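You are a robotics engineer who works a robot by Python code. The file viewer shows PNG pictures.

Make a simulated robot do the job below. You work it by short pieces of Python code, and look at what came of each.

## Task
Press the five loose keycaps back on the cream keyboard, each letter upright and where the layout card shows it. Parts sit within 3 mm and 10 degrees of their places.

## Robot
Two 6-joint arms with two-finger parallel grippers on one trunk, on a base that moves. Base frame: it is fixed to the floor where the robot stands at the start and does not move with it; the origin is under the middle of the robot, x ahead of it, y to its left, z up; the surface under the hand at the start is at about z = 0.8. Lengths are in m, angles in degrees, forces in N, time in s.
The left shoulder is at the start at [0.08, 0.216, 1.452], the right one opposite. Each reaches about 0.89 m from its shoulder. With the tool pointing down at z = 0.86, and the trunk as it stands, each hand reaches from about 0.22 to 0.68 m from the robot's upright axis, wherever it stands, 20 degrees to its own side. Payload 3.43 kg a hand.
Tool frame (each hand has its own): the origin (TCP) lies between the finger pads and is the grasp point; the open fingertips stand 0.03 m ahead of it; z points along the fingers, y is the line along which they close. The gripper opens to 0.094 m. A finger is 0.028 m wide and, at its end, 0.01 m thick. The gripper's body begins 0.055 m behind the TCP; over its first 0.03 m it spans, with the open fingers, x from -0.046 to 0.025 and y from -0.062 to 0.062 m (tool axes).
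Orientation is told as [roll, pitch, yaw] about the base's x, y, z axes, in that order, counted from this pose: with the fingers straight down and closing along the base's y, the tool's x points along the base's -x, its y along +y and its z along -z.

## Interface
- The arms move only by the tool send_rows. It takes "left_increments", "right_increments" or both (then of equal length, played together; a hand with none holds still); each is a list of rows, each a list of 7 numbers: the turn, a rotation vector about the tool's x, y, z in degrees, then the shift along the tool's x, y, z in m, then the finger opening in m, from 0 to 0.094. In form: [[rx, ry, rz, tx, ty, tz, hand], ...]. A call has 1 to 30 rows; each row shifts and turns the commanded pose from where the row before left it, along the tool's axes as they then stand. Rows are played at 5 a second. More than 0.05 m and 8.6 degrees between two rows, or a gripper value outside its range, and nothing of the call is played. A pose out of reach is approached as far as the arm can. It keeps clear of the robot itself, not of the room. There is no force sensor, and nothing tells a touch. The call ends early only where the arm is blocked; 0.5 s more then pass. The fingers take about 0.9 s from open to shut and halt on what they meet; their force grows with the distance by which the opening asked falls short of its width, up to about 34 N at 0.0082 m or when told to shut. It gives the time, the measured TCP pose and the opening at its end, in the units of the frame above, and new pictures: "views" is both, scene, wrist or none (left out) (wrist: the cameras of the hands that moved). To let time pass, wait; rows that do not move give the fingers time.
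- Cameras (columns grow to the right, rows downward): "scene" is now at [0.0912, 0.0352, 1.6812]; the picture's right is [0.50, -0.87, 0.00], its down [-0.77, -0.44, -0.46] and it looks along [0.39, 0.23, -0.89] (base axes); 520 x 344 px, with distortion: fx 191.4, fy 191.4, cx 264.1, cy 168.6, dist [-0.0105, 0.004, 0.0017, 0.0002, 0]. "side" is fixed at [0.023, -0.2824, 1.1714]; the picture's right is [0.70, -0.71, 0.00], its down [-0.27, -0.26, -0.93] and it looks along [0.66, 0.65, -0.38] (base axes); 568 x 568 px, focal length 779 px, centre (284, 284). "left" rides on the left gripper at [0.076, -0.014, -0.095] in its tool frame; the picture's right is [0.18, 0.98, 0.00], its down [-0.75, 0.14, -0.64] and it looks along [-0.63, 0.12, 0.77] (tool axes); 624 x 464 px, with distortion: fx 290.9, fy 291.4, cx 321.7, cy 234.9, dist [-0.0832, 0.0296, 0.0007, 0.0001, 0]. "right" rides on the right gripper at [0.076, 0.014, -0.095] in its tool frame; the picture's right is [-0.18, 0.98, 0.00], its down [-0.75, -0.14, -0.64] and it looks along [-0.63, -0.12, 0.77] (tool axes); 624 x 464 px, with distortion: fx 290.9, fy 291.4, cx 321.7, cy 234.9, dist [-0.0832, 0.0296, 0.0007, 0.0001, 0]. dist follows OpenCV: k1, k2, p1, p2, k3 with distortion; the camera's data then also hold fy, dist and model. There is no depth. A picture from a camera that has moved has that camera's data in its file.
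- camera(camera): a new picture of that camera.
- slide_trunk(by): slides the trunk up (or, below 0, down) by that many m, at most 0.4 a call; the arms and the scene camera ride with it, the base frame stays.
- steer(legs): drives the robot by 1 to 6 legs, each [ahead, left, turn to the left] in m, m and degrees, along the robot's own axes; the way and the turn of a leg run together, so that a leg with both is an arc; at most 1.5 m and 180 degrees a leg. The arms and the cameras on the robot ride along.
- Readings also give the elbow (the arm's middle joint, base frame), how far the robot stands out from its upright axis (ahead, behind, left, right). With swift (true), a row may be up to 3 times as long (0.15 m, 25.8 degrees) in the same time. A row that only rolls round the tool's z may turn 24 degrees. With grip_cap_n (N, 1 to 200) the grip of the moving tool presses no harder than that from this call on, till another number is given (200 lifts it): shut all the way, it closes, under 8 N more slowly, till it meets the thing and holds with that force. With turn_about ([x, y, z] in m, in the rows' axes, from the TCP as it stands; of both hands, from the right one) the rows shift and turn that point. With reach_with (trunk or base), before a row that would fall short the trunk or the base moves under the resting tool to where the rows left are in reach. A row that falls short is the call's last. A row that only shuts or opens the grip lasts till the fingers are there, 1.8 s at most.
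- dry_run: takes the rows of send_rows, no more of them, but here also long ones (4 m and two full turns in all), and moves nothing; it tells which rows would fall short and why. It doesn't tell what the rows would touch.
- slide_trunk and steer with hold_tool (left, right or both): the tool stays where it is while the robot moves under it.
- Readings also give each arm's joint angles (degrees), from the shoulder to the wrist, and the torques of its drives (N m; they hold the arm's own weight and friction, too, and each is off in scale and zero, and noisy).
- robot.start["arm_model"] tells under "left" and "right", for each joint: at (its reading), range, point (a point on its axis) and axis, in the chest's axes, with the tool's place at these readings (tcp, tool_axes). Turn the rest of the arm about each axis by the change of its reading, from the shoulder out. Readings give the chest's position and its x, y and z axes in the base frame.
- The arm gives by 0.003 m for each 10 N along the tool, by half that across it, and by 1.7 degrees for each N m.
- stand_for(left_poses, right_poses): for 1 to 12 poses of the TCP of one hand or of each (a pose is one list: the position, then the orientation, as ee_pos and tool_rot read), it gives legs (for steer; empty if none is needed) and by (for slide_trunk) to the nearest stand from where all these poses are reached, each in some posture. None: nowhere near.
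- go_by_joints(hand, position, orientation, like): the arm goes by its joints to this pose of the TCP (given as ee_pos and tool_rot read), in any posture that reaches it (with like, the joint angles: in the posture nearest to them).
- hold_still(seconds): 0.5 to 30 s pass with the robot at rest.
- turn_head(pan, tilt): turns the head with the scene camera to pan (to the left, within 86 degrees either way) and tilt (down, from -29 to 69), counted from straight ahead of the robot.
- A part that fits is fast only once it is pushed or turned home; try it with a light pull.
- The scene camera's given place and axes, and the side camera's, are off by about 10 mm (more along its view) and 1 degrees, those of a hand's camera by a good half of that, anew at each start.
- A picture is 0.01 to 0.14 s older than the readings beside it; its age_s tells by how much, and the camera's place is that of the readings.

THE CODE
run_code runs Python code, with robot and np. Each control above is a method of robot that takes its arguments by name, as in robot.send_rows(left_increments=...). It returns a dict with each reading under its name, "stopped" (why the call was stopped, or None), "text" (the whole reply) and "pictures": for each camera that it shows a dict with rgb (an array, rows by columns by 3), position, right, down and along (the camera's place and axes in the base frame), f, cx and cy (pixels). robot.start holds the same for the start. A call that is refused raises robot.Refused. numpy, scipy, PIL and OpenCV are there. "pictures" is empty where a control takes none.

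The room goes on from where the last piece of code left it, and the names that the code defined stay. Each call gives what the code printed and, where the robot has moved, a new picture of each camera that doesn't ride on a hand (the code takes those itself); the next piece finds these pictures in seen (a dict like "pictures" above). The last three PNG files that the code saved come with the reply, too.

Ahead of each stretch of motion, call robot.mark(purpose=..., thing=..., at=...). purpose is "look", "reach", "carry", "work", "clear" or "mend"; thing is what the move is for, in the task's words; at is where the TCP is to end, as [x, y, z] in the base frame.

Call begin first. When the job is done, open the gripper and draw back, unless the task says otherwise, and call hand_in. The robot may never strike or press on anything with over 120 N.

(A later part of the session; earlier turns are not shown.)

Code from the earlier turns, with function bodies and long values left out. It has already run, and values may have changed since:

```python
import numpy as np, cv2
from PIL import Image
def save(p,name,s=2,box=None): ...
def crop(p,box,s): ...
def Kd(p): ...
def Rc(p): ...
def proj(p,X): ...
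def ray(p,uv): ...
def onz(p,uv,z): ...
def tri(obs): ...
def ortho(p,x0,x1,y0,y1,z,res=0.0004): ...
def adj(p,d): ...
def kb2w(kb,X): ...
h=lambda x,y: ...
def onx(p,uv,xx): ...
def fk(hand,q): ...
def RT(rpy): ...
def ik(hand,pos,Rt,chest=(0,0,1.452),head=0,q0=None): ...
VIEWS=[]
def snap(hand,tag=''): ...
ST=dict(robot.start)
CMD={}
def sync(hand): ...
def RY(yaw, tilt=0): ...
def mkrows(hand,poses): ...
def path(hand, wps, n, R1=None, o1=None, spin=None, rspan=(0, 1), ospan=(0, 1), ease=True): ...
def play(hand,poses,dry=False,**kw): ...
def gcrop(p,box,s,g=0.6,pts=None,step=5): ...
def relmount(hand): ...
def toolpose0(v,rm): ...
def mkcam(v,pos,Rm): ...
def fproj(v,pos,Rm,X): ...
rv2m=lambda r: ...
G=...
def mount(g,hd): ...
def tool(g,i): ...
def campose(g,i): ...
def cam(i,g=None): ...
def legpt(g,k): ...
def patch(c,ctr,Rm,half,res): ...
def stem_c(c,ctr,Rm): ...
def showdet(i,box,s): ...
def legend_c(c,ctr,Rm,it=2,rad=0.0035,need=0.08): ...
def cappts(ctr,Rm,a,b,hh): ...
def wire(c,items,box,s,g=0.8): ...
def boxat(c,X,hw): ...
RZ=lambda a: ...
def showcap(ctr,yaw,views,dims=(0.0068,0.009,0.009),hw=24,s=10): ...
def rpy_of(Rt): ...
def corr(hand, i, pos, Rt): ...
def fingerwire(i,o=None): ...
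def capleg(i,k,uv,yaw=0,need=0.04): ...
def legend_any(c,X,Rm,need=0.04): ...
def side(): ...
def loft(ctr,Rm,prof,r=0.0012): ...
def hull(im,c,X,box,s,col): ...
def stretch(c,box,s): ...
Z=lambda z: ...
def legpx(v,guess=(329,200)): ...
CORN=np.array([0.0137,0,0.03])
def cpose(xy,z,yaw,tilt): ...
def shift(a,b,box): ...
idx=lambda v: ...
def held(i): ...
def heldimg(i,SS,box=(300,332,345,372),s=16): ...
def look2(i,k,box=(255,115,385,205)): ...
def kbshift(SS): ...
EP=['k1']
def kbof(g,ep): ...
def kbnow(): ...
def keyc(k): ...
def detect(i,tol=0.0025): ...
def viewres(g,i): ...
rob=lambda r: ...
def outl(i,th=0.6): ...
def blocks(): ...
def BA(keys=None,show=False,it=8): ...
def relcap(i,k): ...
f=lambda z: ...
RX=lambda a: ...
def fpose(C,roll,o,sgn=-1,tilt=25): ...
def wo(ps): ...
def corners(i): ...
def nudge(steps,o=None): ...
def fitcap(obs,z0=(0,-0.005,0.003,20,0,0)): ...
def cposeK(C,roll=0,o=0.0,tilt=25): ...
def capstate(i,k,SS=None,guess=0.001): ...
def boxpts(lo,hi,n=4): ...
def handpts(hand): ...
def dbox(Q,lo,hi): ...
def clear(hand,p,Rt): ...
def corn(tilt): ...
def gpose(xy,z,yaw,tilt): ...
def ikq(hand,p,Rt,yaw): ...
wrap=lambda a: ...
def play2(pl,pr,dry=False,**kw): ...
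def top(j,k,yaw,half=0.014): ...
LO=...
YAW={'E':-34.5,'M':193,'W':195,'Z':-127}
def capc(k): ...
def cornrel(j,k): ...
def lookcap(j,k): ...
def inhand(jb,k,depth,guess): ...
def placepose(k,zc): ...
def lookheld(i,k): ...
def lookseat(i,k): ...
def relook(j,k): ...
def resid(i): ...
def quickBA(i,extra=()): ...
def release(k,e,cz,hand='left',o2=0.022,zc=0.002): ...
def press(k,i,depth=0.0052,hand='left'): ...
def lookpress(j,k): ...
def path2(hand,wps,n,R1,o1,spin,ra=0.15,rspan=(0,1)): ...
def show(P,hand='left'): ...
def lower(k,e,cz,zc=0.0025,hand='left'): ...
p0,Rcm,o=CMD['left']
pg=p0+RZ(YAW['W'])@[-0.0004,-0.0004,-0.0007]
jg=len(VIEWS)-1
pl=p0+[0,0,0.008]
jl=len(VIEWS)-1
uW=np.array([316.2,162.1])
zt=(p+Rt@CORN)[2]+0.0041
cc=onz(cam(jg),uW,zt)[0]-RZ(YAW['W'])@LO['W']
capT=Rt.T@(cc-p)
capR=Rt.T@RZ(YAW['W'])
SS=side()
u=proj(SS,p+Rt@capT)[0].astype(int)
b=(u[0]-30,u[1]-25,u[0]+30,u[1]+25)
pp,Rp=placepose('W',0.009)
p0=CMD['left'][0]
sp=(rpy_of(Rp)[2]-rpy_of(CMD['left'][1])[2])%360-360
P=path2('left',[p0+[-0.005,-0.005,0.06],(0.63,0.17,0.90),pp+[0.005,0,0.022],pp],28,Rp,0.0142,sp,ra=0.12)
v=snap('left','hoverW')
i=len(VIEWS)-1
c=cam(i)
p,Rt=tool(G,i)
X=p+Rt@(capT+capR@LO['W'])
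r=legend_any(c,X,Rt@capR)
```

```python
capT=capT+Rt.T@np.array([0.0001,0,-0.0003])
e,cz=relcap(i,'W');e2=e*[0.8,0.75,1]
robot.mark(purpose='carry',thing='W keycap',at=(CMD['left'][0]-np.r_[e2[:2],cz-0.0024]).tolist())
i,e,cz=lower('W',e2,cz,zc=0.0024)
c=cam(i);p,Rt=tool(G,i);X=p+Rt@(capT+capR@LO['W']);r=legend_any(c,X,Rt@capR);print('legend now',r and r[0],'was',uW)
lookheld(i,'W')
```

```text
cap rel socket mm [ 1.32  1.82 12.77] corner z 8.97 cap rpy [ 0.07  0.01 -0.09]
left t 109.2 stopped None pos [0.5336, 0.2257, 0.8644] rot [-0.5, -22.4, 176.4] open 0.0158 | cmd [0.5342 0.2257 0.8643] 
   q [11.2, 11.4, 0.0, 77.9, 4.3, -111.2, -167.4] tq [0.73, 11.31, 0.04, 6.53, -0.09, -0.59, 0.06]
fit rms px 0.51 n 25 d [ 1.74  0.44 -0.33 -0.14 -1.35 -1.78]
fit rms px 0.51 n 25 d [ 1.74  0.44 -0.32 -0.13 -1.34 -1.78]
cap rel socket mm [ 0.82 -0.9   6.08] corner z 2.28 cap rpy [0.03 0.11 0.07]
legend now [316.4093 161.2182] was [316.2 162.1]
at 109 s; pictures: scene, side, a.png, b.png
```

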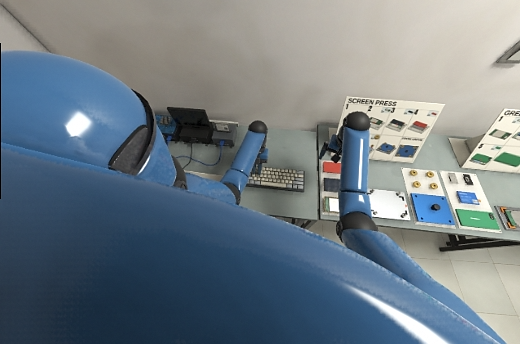

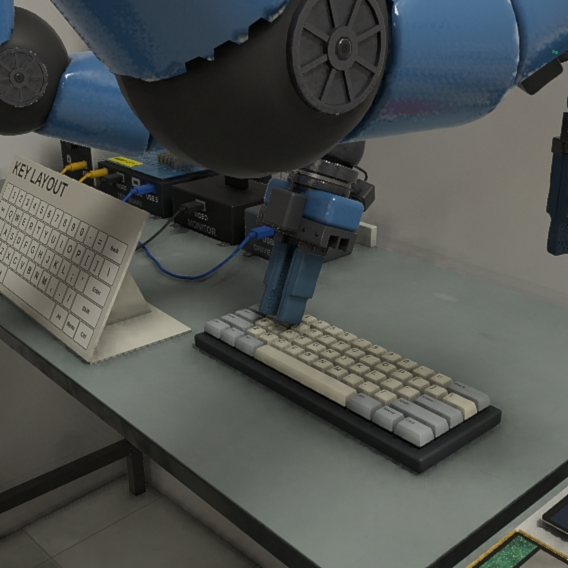

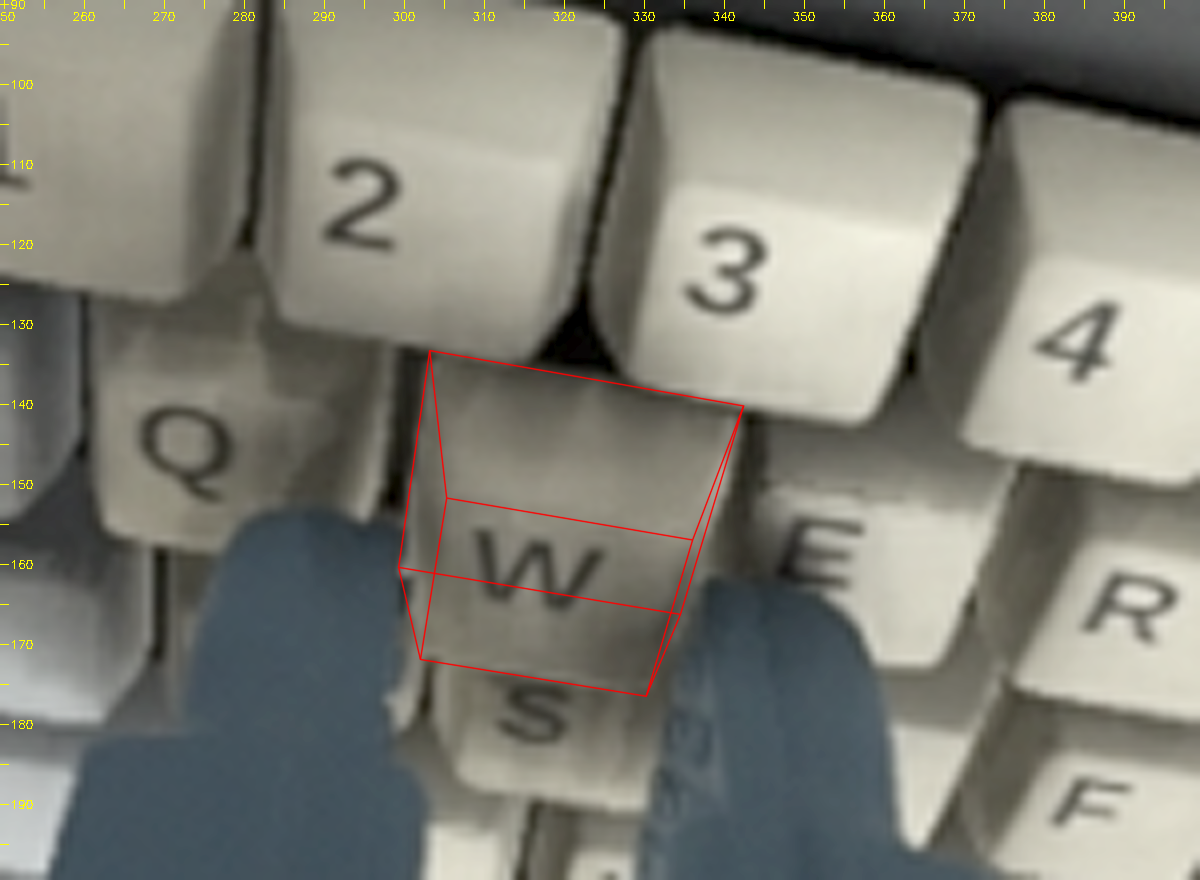

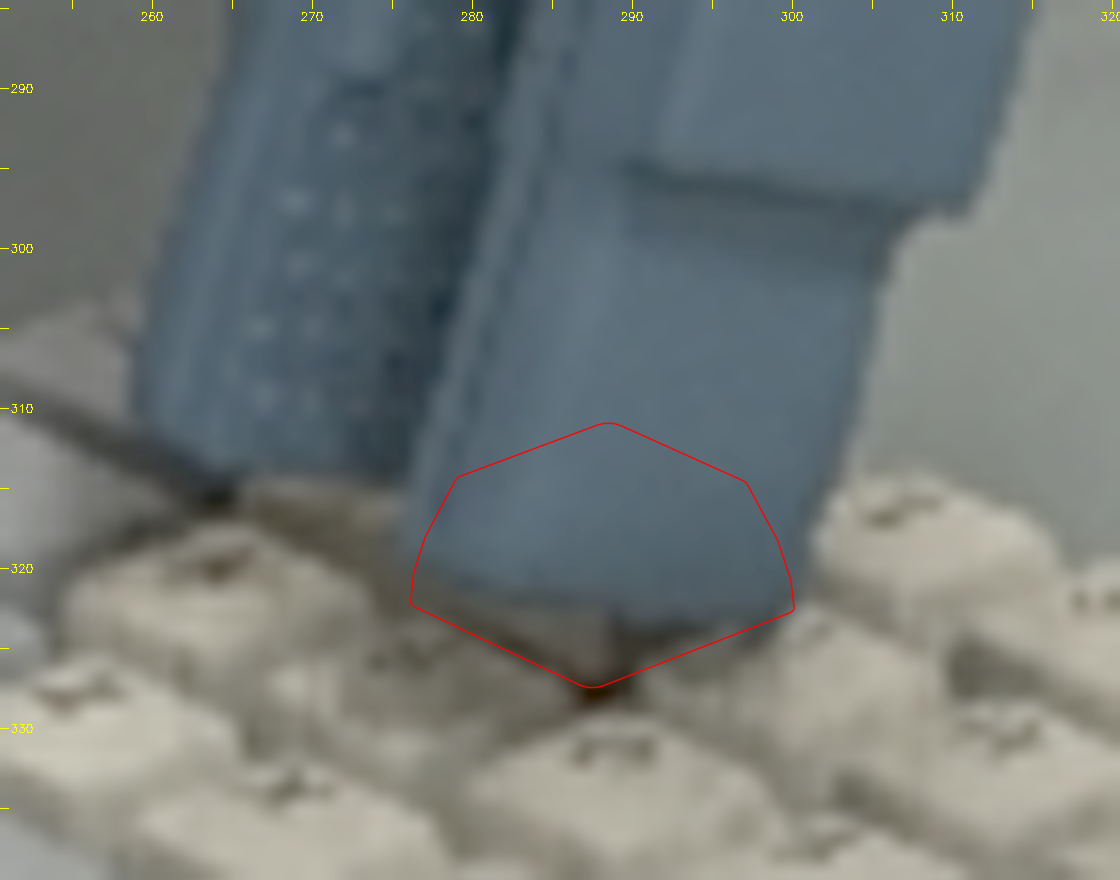

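```python
SSs=[side() for _ in range(3)];SS=dict(SSs[0]);SS['rgb']=np.mean([s['rgb'] for s in SSs],0).astype(np.uint8)
u=proj(cam(0),keyc('W'))[0].astype(int);b=(u[0]-30,u[1]-18,u[0]+20,u[1]+14)
X=p+Rt@capT;rd=(X-cam(i)['position']);rd/=np.linalg.norm(rd);Rk=rv2m(kbnow()[3:])
ims=[]
for d in (0,-0.0011):
    it=fingerwire(i)+[(cappts(keyc(k),Rk,0.0068,0.0088,0.0086)[:4],(0,0,255)) for k in 'SDEA']
    ims.append(hull(wire(SS,it,b,17,0.6),SS,loft(X+rd*d,Rt@capR,[(0,0.0069),(-0.004,0.0083),(-0.0066,0.00885),(-0.0086,0.009)],0.001),b,17,(255,0,0)))
raw=gcrop(SS,b,17,0.5)
Image.fromarray(np.vstack([np.hstack(ims),np.hstack([raw,gcrop(SS,b,17,1.0)])])).save('a.png')
```

```text
at 109 s; pictures: a.png
```

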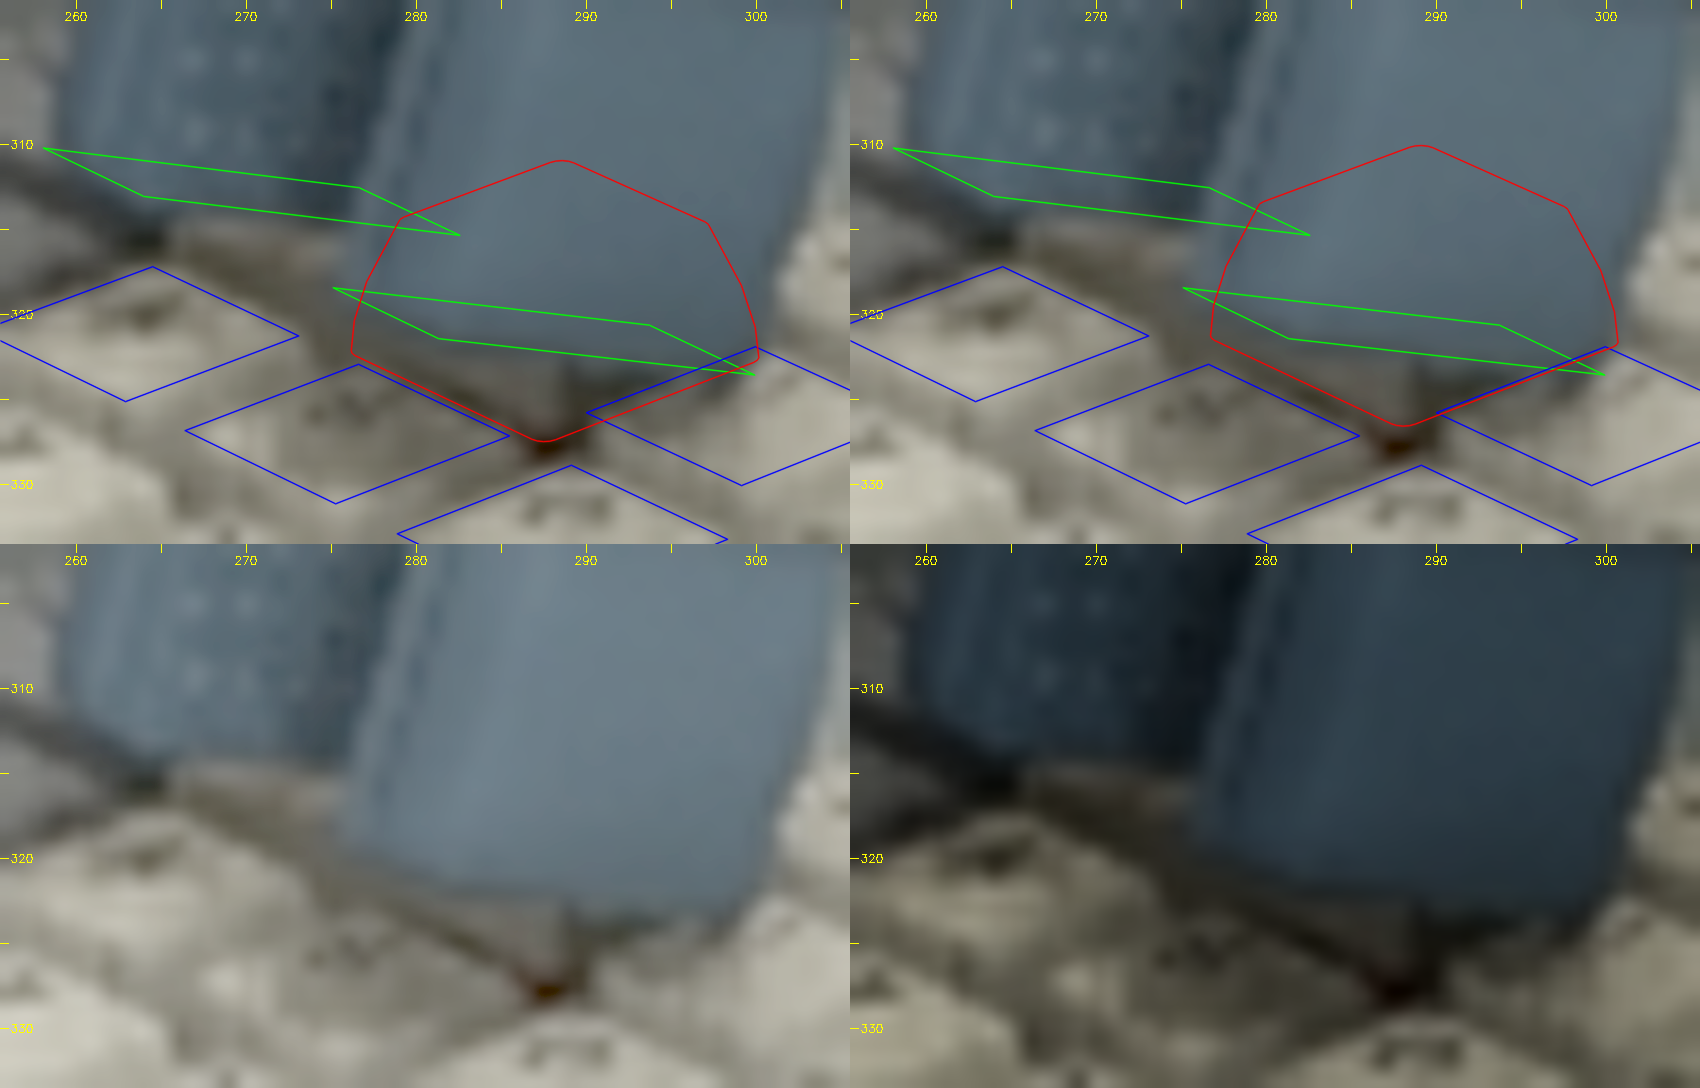

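```python
capT=capT+Rt.T@rd*(-0.0008)
e,cz=relcap(i,'W')
pc,Rcm,o=CMD['left'];tgt=pc-np.r_[e[0]*0.9,e[1]*0.8,cz-0.0018]
robot.mark(purpose='carry',thing='W keycap',at=tgt.tolist())
play('left',[(pc+(tgt-pc)*0.7,Rcm,o),(tgt,Rcm,o)])
v=snap('left','lowW2');i=len(VIEWS)-1;detect(i,0.004);quickBA(i);detect(i);quickBA(i);e,cz=relcap(i,'W')
c=cam(i);p,Rt=tool(G,i);X=p+Rt@(capT+capR@LO['W']);r=legend_any(c,X,Rt@capR);print('legend now',r and r[0],'was',uW)
lookheld(i,'W')
```

```text
cap rel socket mm [ 1.42 -0.89  6.61] corner z 2.28 cap rpy [0.03 0.11 0.07]
left t 109.9 stopped None pos [0.5328, 0.2263, 0.863] rot [-0.5, -22.3, 176.4] open 0.0158 | cmd [0.5329 0.2264 0.8638] 
   q [11.4, 11.1, 0.0, 78.2, 4.2, -111.2, -167.6] tq [0.99, 10.59, 0.05, 6.63, -0.12, -0.63, 0.02]
fit rms px 0.51 n 24 d [ 1.22  0.68  0.73 -0.03 -0.92 -1.37]
fit rms px 0.51 n 24 d [ 1.22  0.68  0.73 -0.03 -0.92 -1.37]
cap rel socket mm [0.32 0.4  6.37] corner z 2.04 cap rpy [0.02 0.03 0.07]
legend now [316.3965 161.2057] was [316.2 162.1]
at 110 s; pictures: scene, side, a.png, b.png
```

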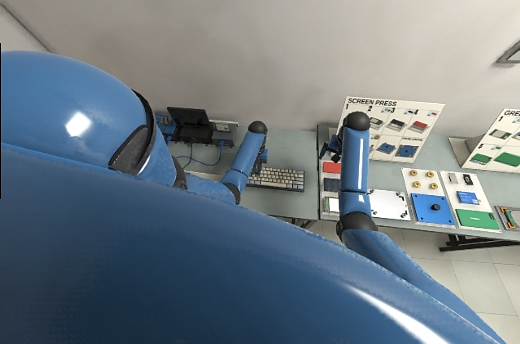

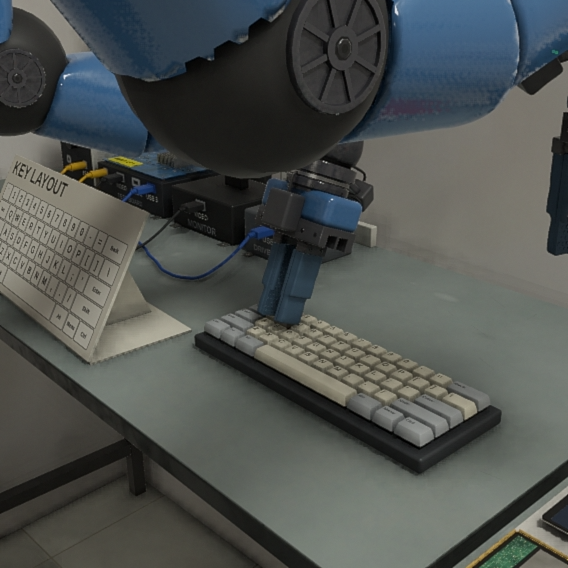

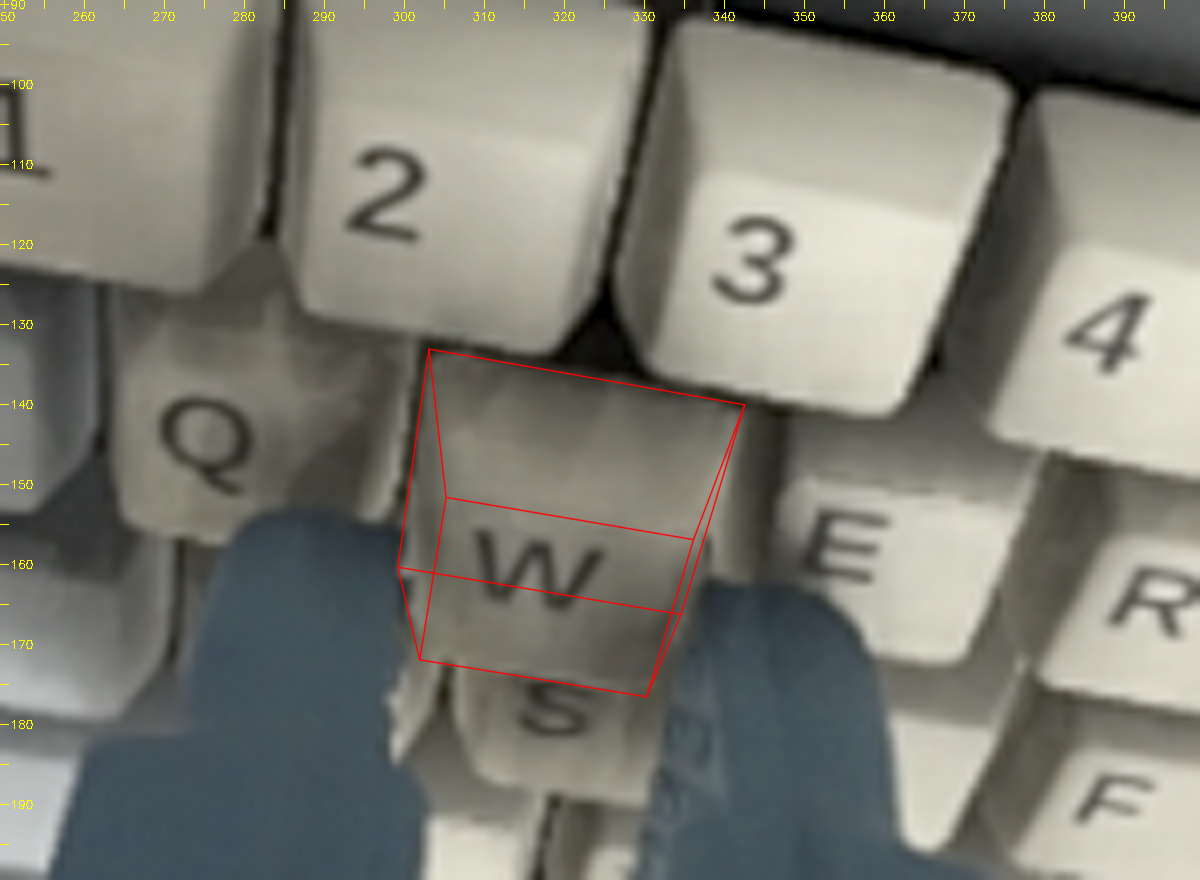

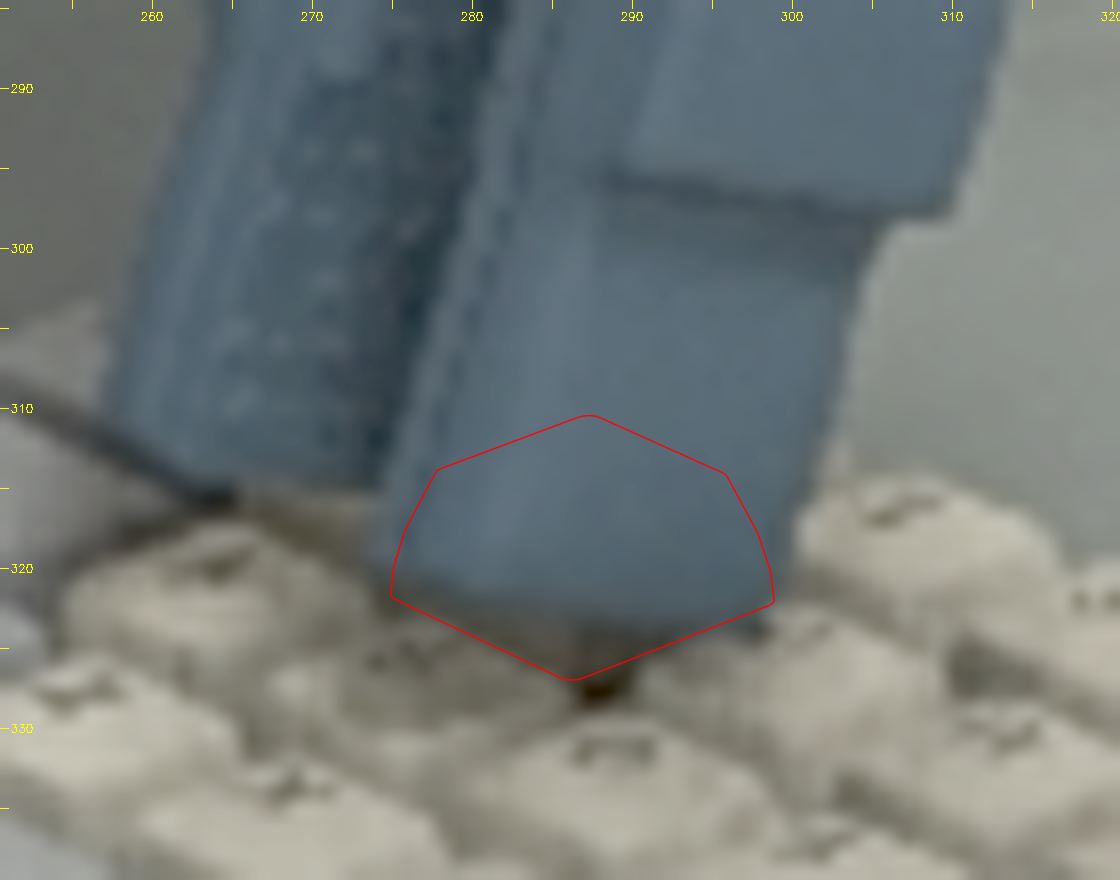

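```python
i=release('W',e*0.5,cz,zc=0.0019)
print(detect(i,0.004));quickBA(i);relcap(i,'W')
lookseat(i,'W');print(kbshift(side()))
```

```text
left t 111.0 stopped None pos [0.533, 0.2262, 0.8627] rot [-0.5, -22.3, 176.4] open 0.022 | cmd [0.5328 0.2263 0.8638] 
   q [11.4, 11.2, 0.0, 78.0, 4.2, -111.2, -167.6] tq [0.88, 10.99, 0.08, 6.54, -0.11, -0.63, 0.04]
fit rms px 0.52 n 26 d [ 1.38  0.7   0.82  0.49 -0.92 -1.87]
cap rel socket mm [0.64 0.37 6.11] corner z 1.78 cap rpy [0.06 0.04 0.05]
('1234567890RTYUIOPSFGHJKLVB', '')
fit rms px 0.52 n 26 d [ 1.38  0.7   0.82  0.48 -0.92 -1.88]
cap rel socket mm [0.64 0.37 6.11] corner z 1.78 cap rpy [0.06 0.04 0.05]
legend px [317.3449 151.001 ] None
  if flush: [ 2.8676  1.7212 -0.0056]
[(array([0.4736, 0.2523, 0.82  ]), array([ 0.0002, -0.0002,  0.    ])), (array([ 0.4844, -0.0044,  0.82  ]), array([-0.0003, -0.    ,  0.    ]))]
at 111 s; pictures: scene, side, a.png, b.png
```

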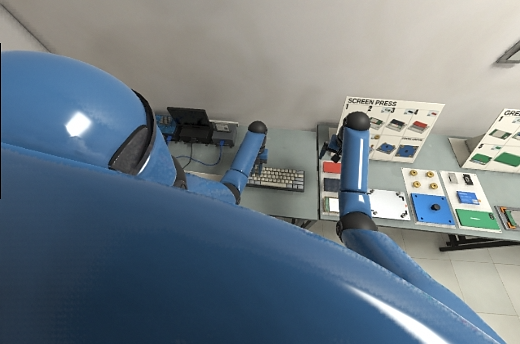

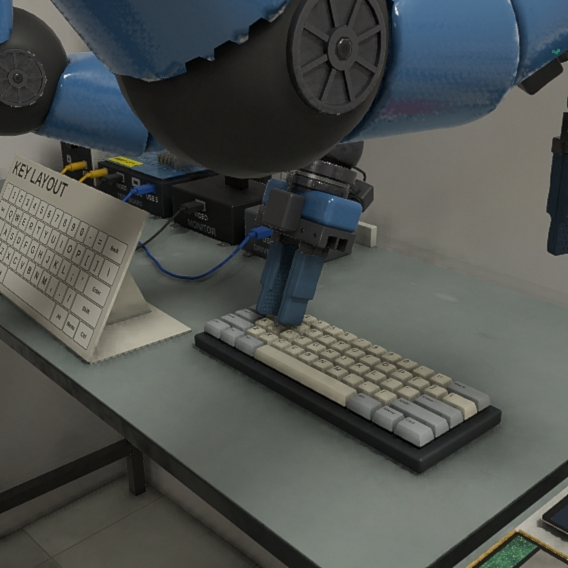

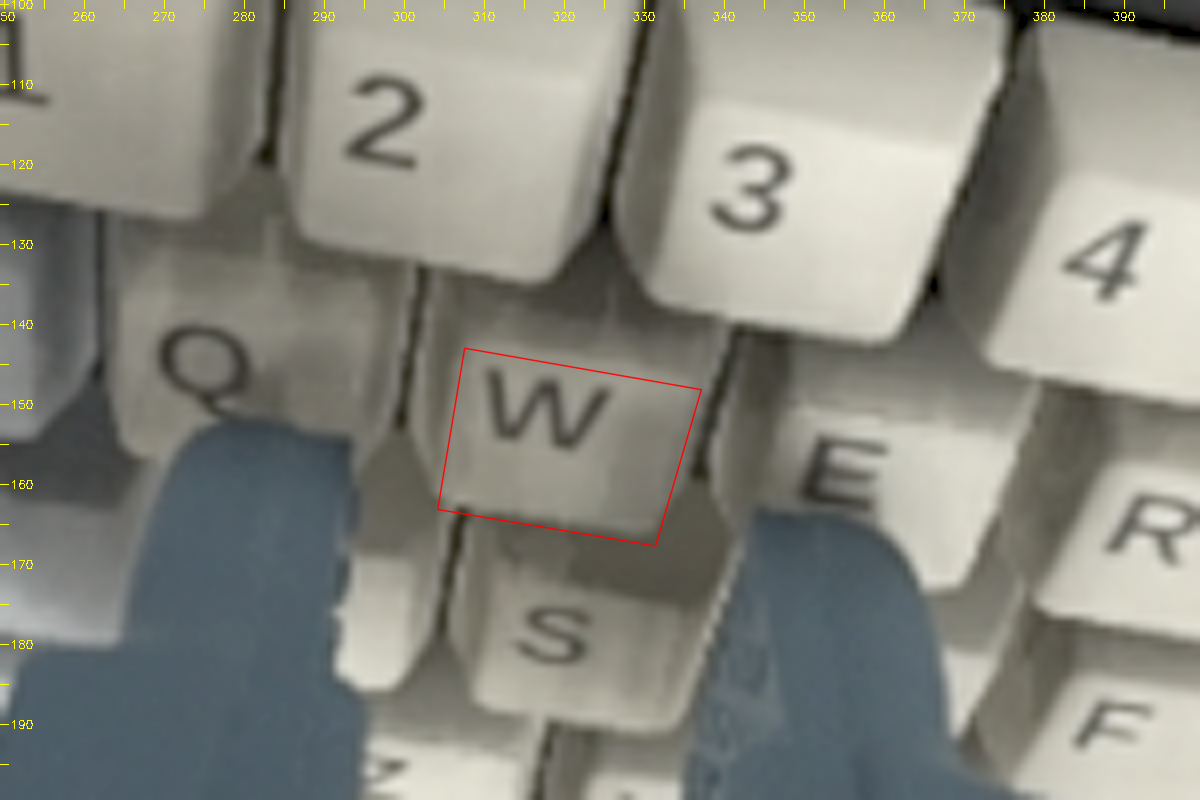

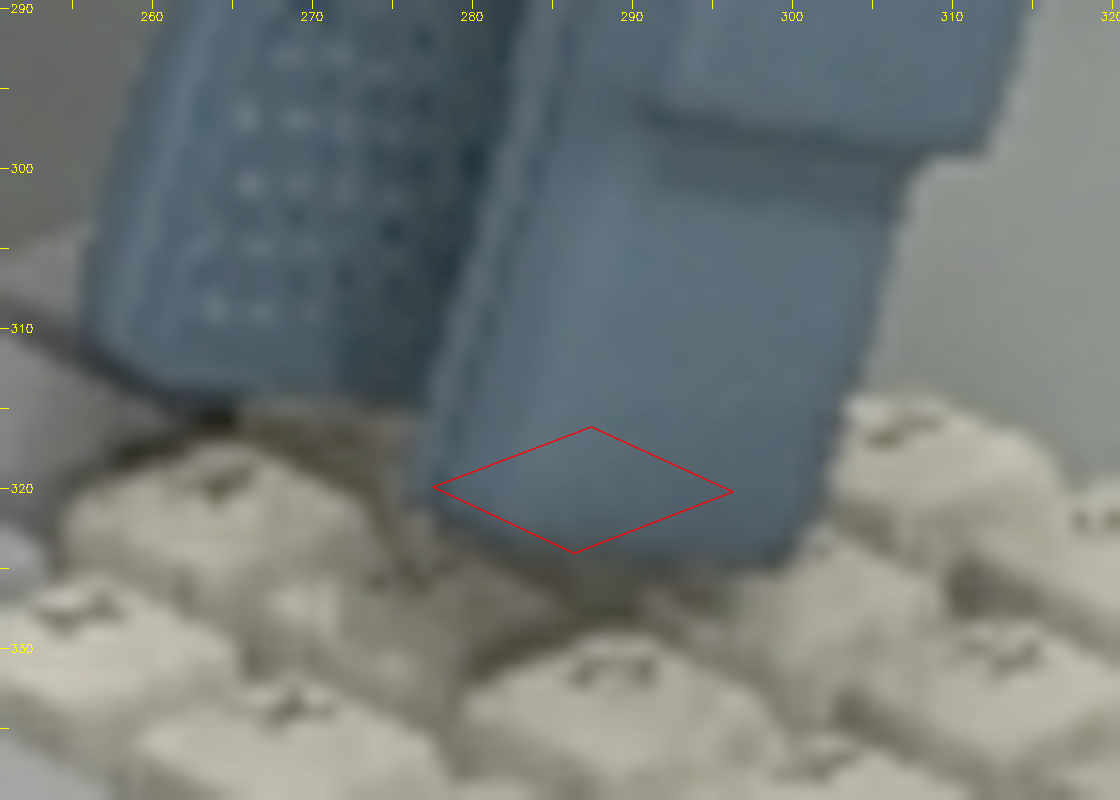

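```python
tq0=np.array(ST['left_joint torques'])
r=press('W',i)
v=snap('left','pressW');j=len(VIEWS)-1;detect(j,0.004);quickBA(j);print(detect(j));quickBA(j)
p,Rt=tool(G,j);print('corner rel W',(p+Rt@CORN-keyc('W'))*1000,'dtq',np.array(ST['left_joint torques'])-tq0)
lookpress(j,'W')
p0=CMD['left'][0];pe=np.array([0.56,0.21,0.955]);Re=RY(-175,0)
P=path2('left',[p0+[0,0,0.045],pe],9,Re,0.094,8.6,ra=0.15,rspan=(0.12,1))
P=[(p,R_,0.0 if k<2 else min(0.094,0.02*(k-1))) for k,(p,R_,o) in enumerate(P)]
show(P);r=play('left',P,dry=True)
print([np.round(ikq('left',p,R_,rpy_of(R_)[2])[0][5:],1).tolist() for p,R_,o in P])
```

```text
left t 112.6 stopped None pos [0.533, 0.2249, 0.8627] rot [-0.5, -22.3, 176.4] open 0.0 | cmd [0.5332 0.2258 0.8568] 
   q [11.3, 11.4, 0.0, 77.3, 4.2, -110.7, -167.6] tq [0.56, 8.0, -0.04, 3.67, -0.21, 1.46, 0.03]
fit rms px 0.5 n 28 d [ 1.35  1.27 -0.14  1.2  -1.34 -0.88]
('123456789QRTYUIOPADFGHJKLCVB', '')
fit rms px 0.5 n 28 d [ 1.35  1.27 -0.14  1.2  -1.34 -0.88]
corner rel W [-0.2139  0.0036  0.327 ] dtq [-0.32 -2.99 -0.12 -2.87 -0.1   2.09 -0.01]
(array([ 0.4844, -0.0044,  0.82  ]), array([-0.0003,  0.    ,  0.    ]))
[535, 226, 827] 176 ('card', 80) 0.0
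[536, 226, 838] 176 ('card', 79) 1.3
[540, 224, 853] 177 ('card', 78) 3.4
[545, 222, 868] 179 ('card', 80) 3.6
[551, 220, 883] -179 ('card', 86) 3.6
[558, 217, 898] -178 ('card', 94) 3.6
[565, 214, 912] -176 ('card', 103) 3.6
[571, 212, 922] -175 ('card', 109) 3.5
[574, 211, 925] -175 ('card', 111) 1.5
every row is in reach
[[-110.3, -167.6], [-111.5, -167.0], [-112.1, -165.4], [-112.4, -163.7], [-112.5, -162.0], [-112.3, -160.2], [-111.9, -158.4], [-110.7, -156.8], [-110.1, -156.1]]
at 113 s; pictures: scene, side, a.png
```

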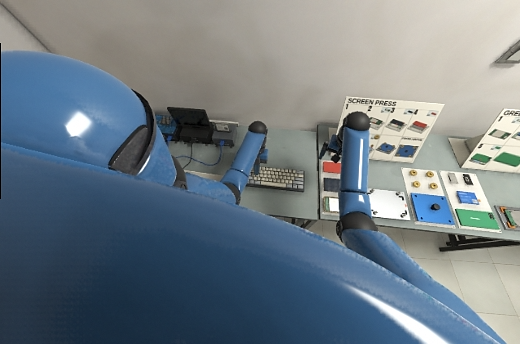

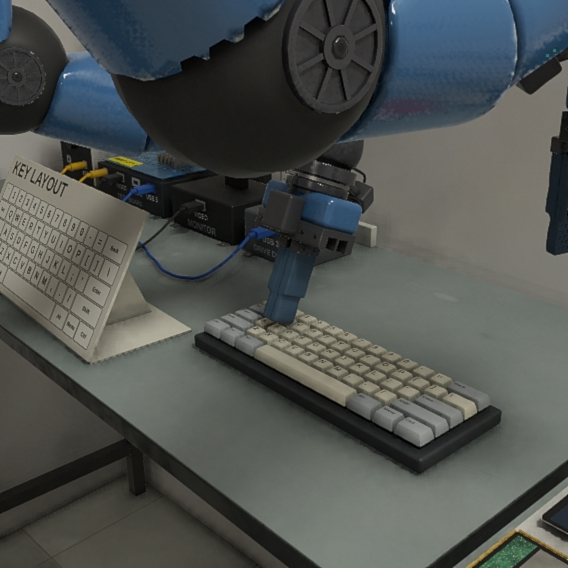

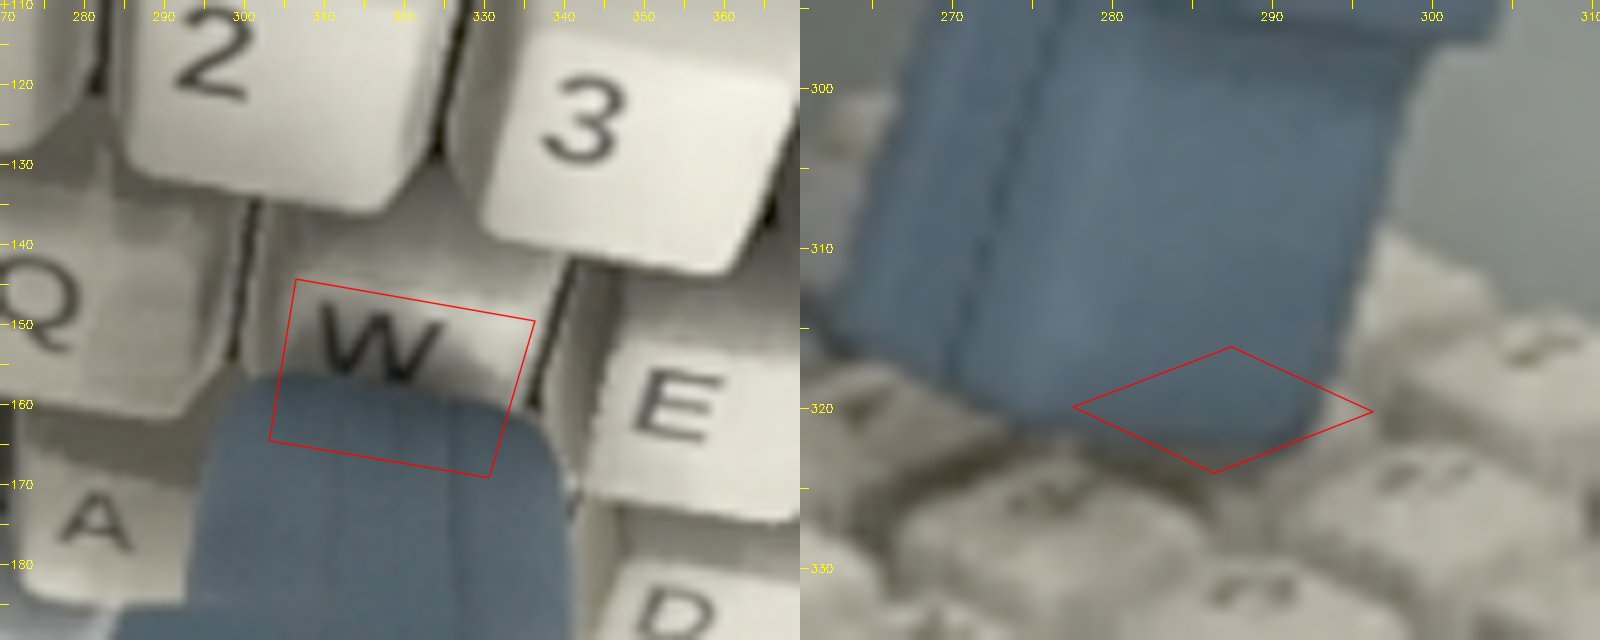

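```python
robot.mark(purpose='clear',thing='cream keyboard',at=pe.tolist())
play('left',P)
v=snap('left','final');j=len(VIEWS)-1;detect(j,0.004);quickBA(j);print(detect(j));quickBA(j)
save(v,'a.png',2)
SS=side();print(kbshift(SS));kb=kbnow();Rk=rv2m(kb[3:])
it=[(cappts(keyc(k),Rk,0.0068,0.0088,0.0086)[:4],(255,0,0)) for k in 'WEZNM']
Image.fromarray(wire(SS,it,(225,300,385,400),10,0.8)).save('b.png')
# flattened top view of the keys, and the card
ctr=0.5*(keyc('W')+keyc('M'))
a=patch(cam(j),ctr,Rk,0.11,0.00016)[0];n=a.shape[0];a=a[n//2-330:n//2+330]
cardim=cv2.resize(SS['rgb'][150:365,0:160],None,fx=4,fy=4,interpolation=cv2.INTER_CUBIC)
out=np.zeros((660+860,a.shape[1],3),np.uint8);out[:660]=a;out[660:,:640]=cardim
Image.fromarray(out).save('c.png')
for k in 'WEZNM':
    X0=keyc(k)+Rk@[0.0022,0.0024,0];q=legend_any(cam(j),X0,Rk)
    print(k,None if q is None else np.round((onz(cam(j),q[0],keyc(k)[2])[0]-keyc(k))@Rk*1000,1),'expected',LO.get(k))
```

```text
left t 114.9 stopped None pos [0.5596, 0.21, 0.9561] rot [0.1, 0.1, -175.1] open 0.0941 | cmd [0.56  0.21  0.955] 
   q [8.0, 4.6, 0.0, 105.7, 0.1, -110.1, -156.3] tq [0.85, 9.68, 0.02, 6.54, -0.21, -0.03, 0.01]
fit rms px 0.22 n 27 d [ 0.81  0.88 -1.15  0.56 -0.93 -0.2 ]
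('1234567890QRTYUPASDFGHJXCVB', '')
fit rms px 0.22 n 27 d [ 0.81  0.88 -1.15  0.56 -0.94 -0.2 ]
[(array([0.4736, 0.2523, 0.82  ]), array([ 0.0003, -0.0001,  0.    ])), (array([ 0.4844, -0.0044,  0.82  ]), array([-0.0003, -0.    ,  0.    ]))]
W [ 2.3  1.7 -0. ] expected [0.0019 0.0013 0.    ]
E [ 2.2  3.4 -0. ] expected [0.0022 0.0034 0.    ]
Z [ 2.   3.1 -0. ] expected [0.0021 0.0028 0.    ]
N [ 2.3  2.6 -0. ] expected None
M [ 2.3  2.1 -0. ] expected [0.0022 0.0014 0.    ]
at 115 s; pictures: scene, side, a.png, b.png, c.png
```

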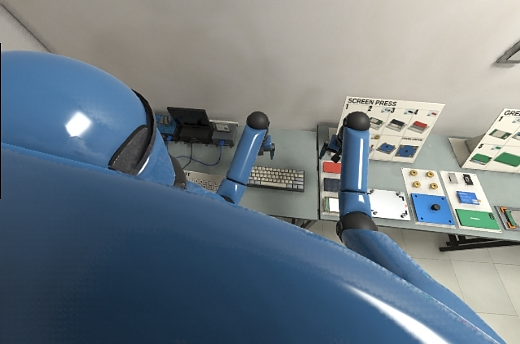

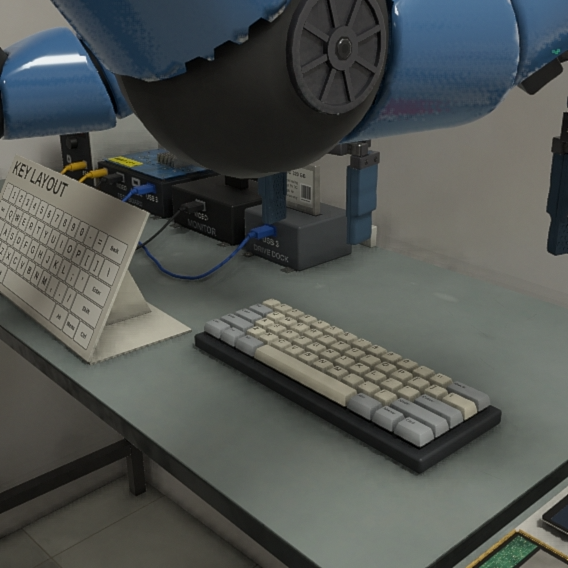

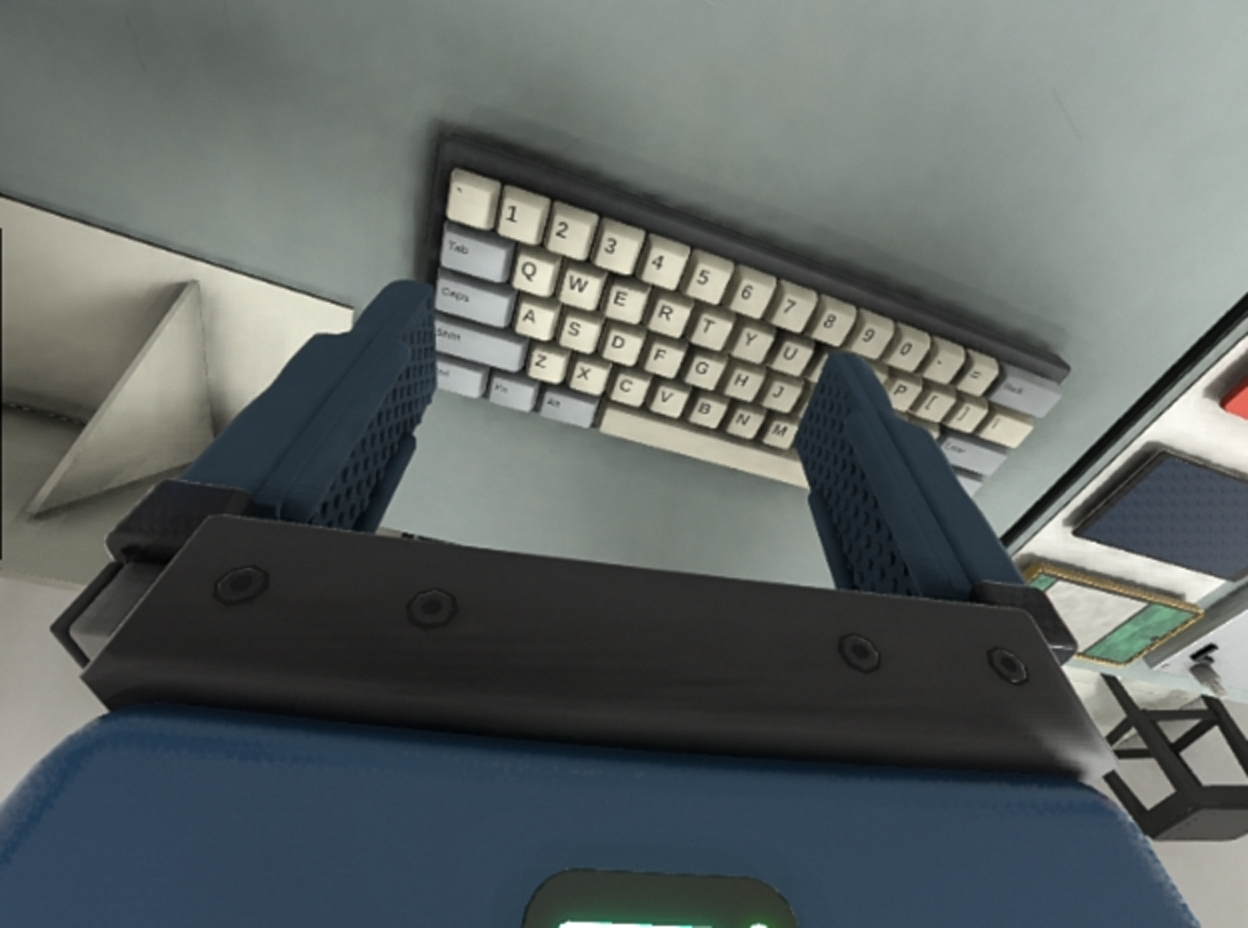

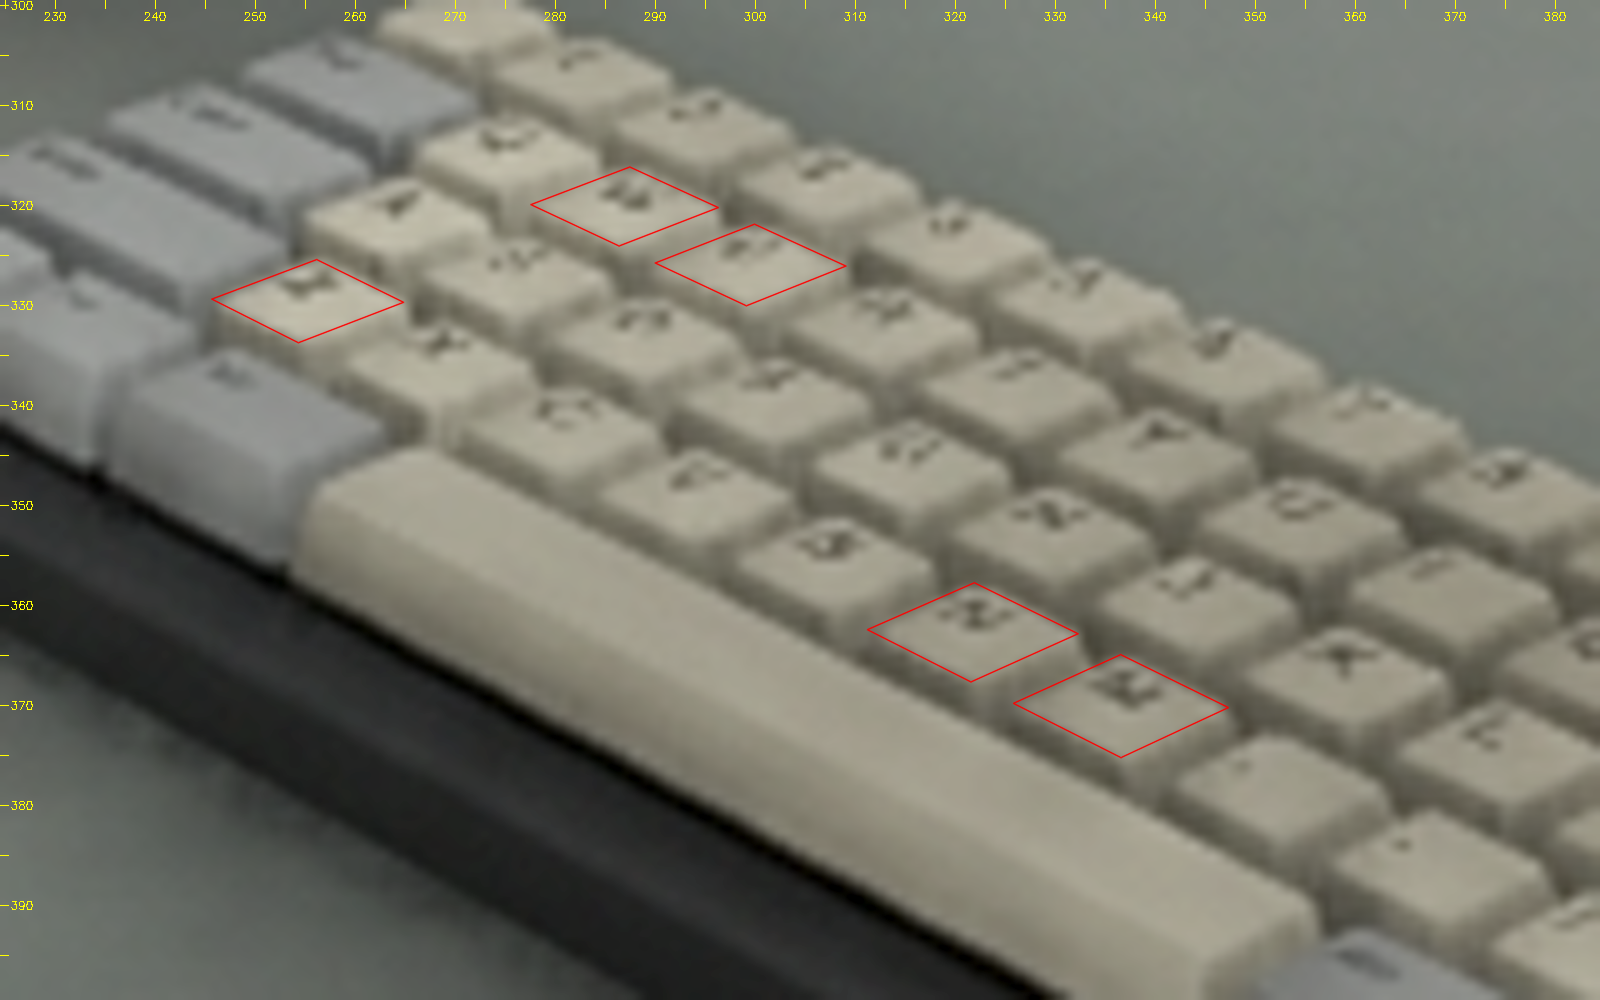

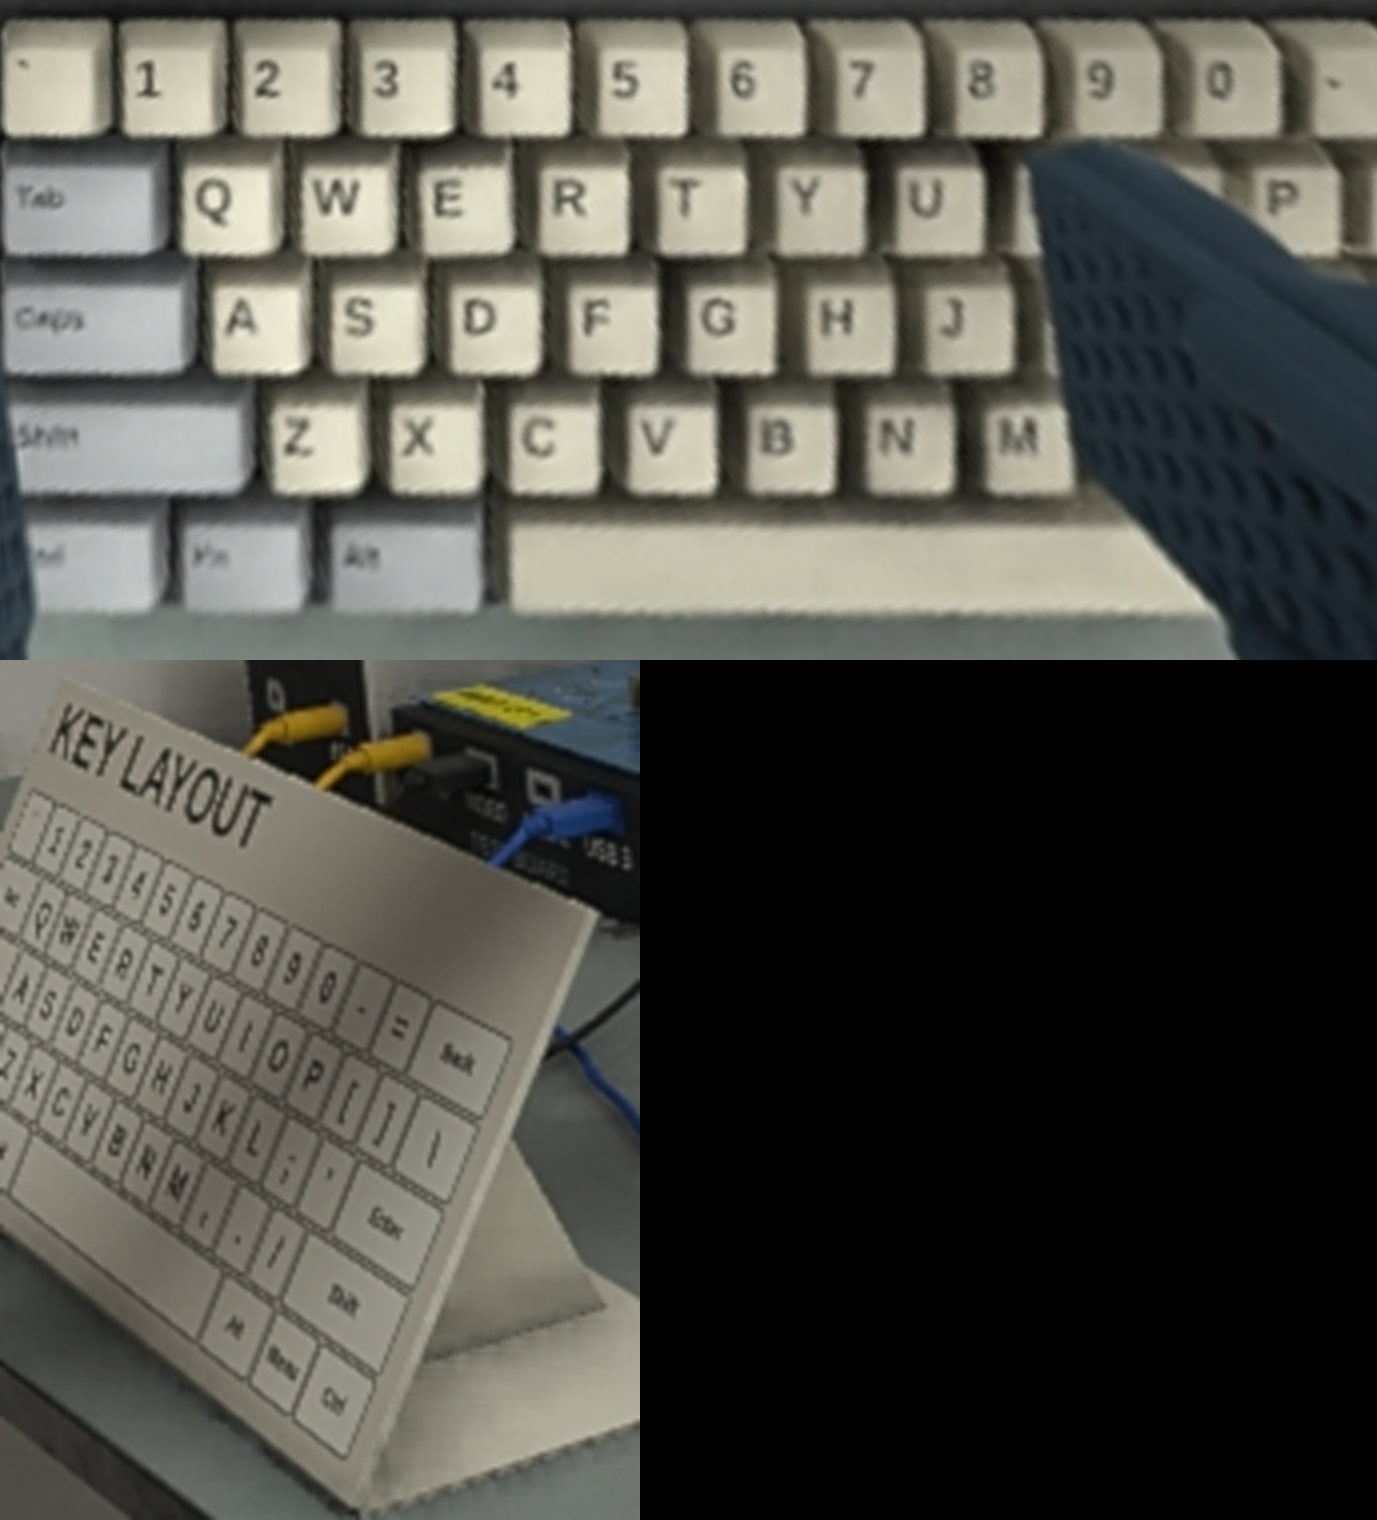

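Request:
hand_in()

```text
Handed in.
```

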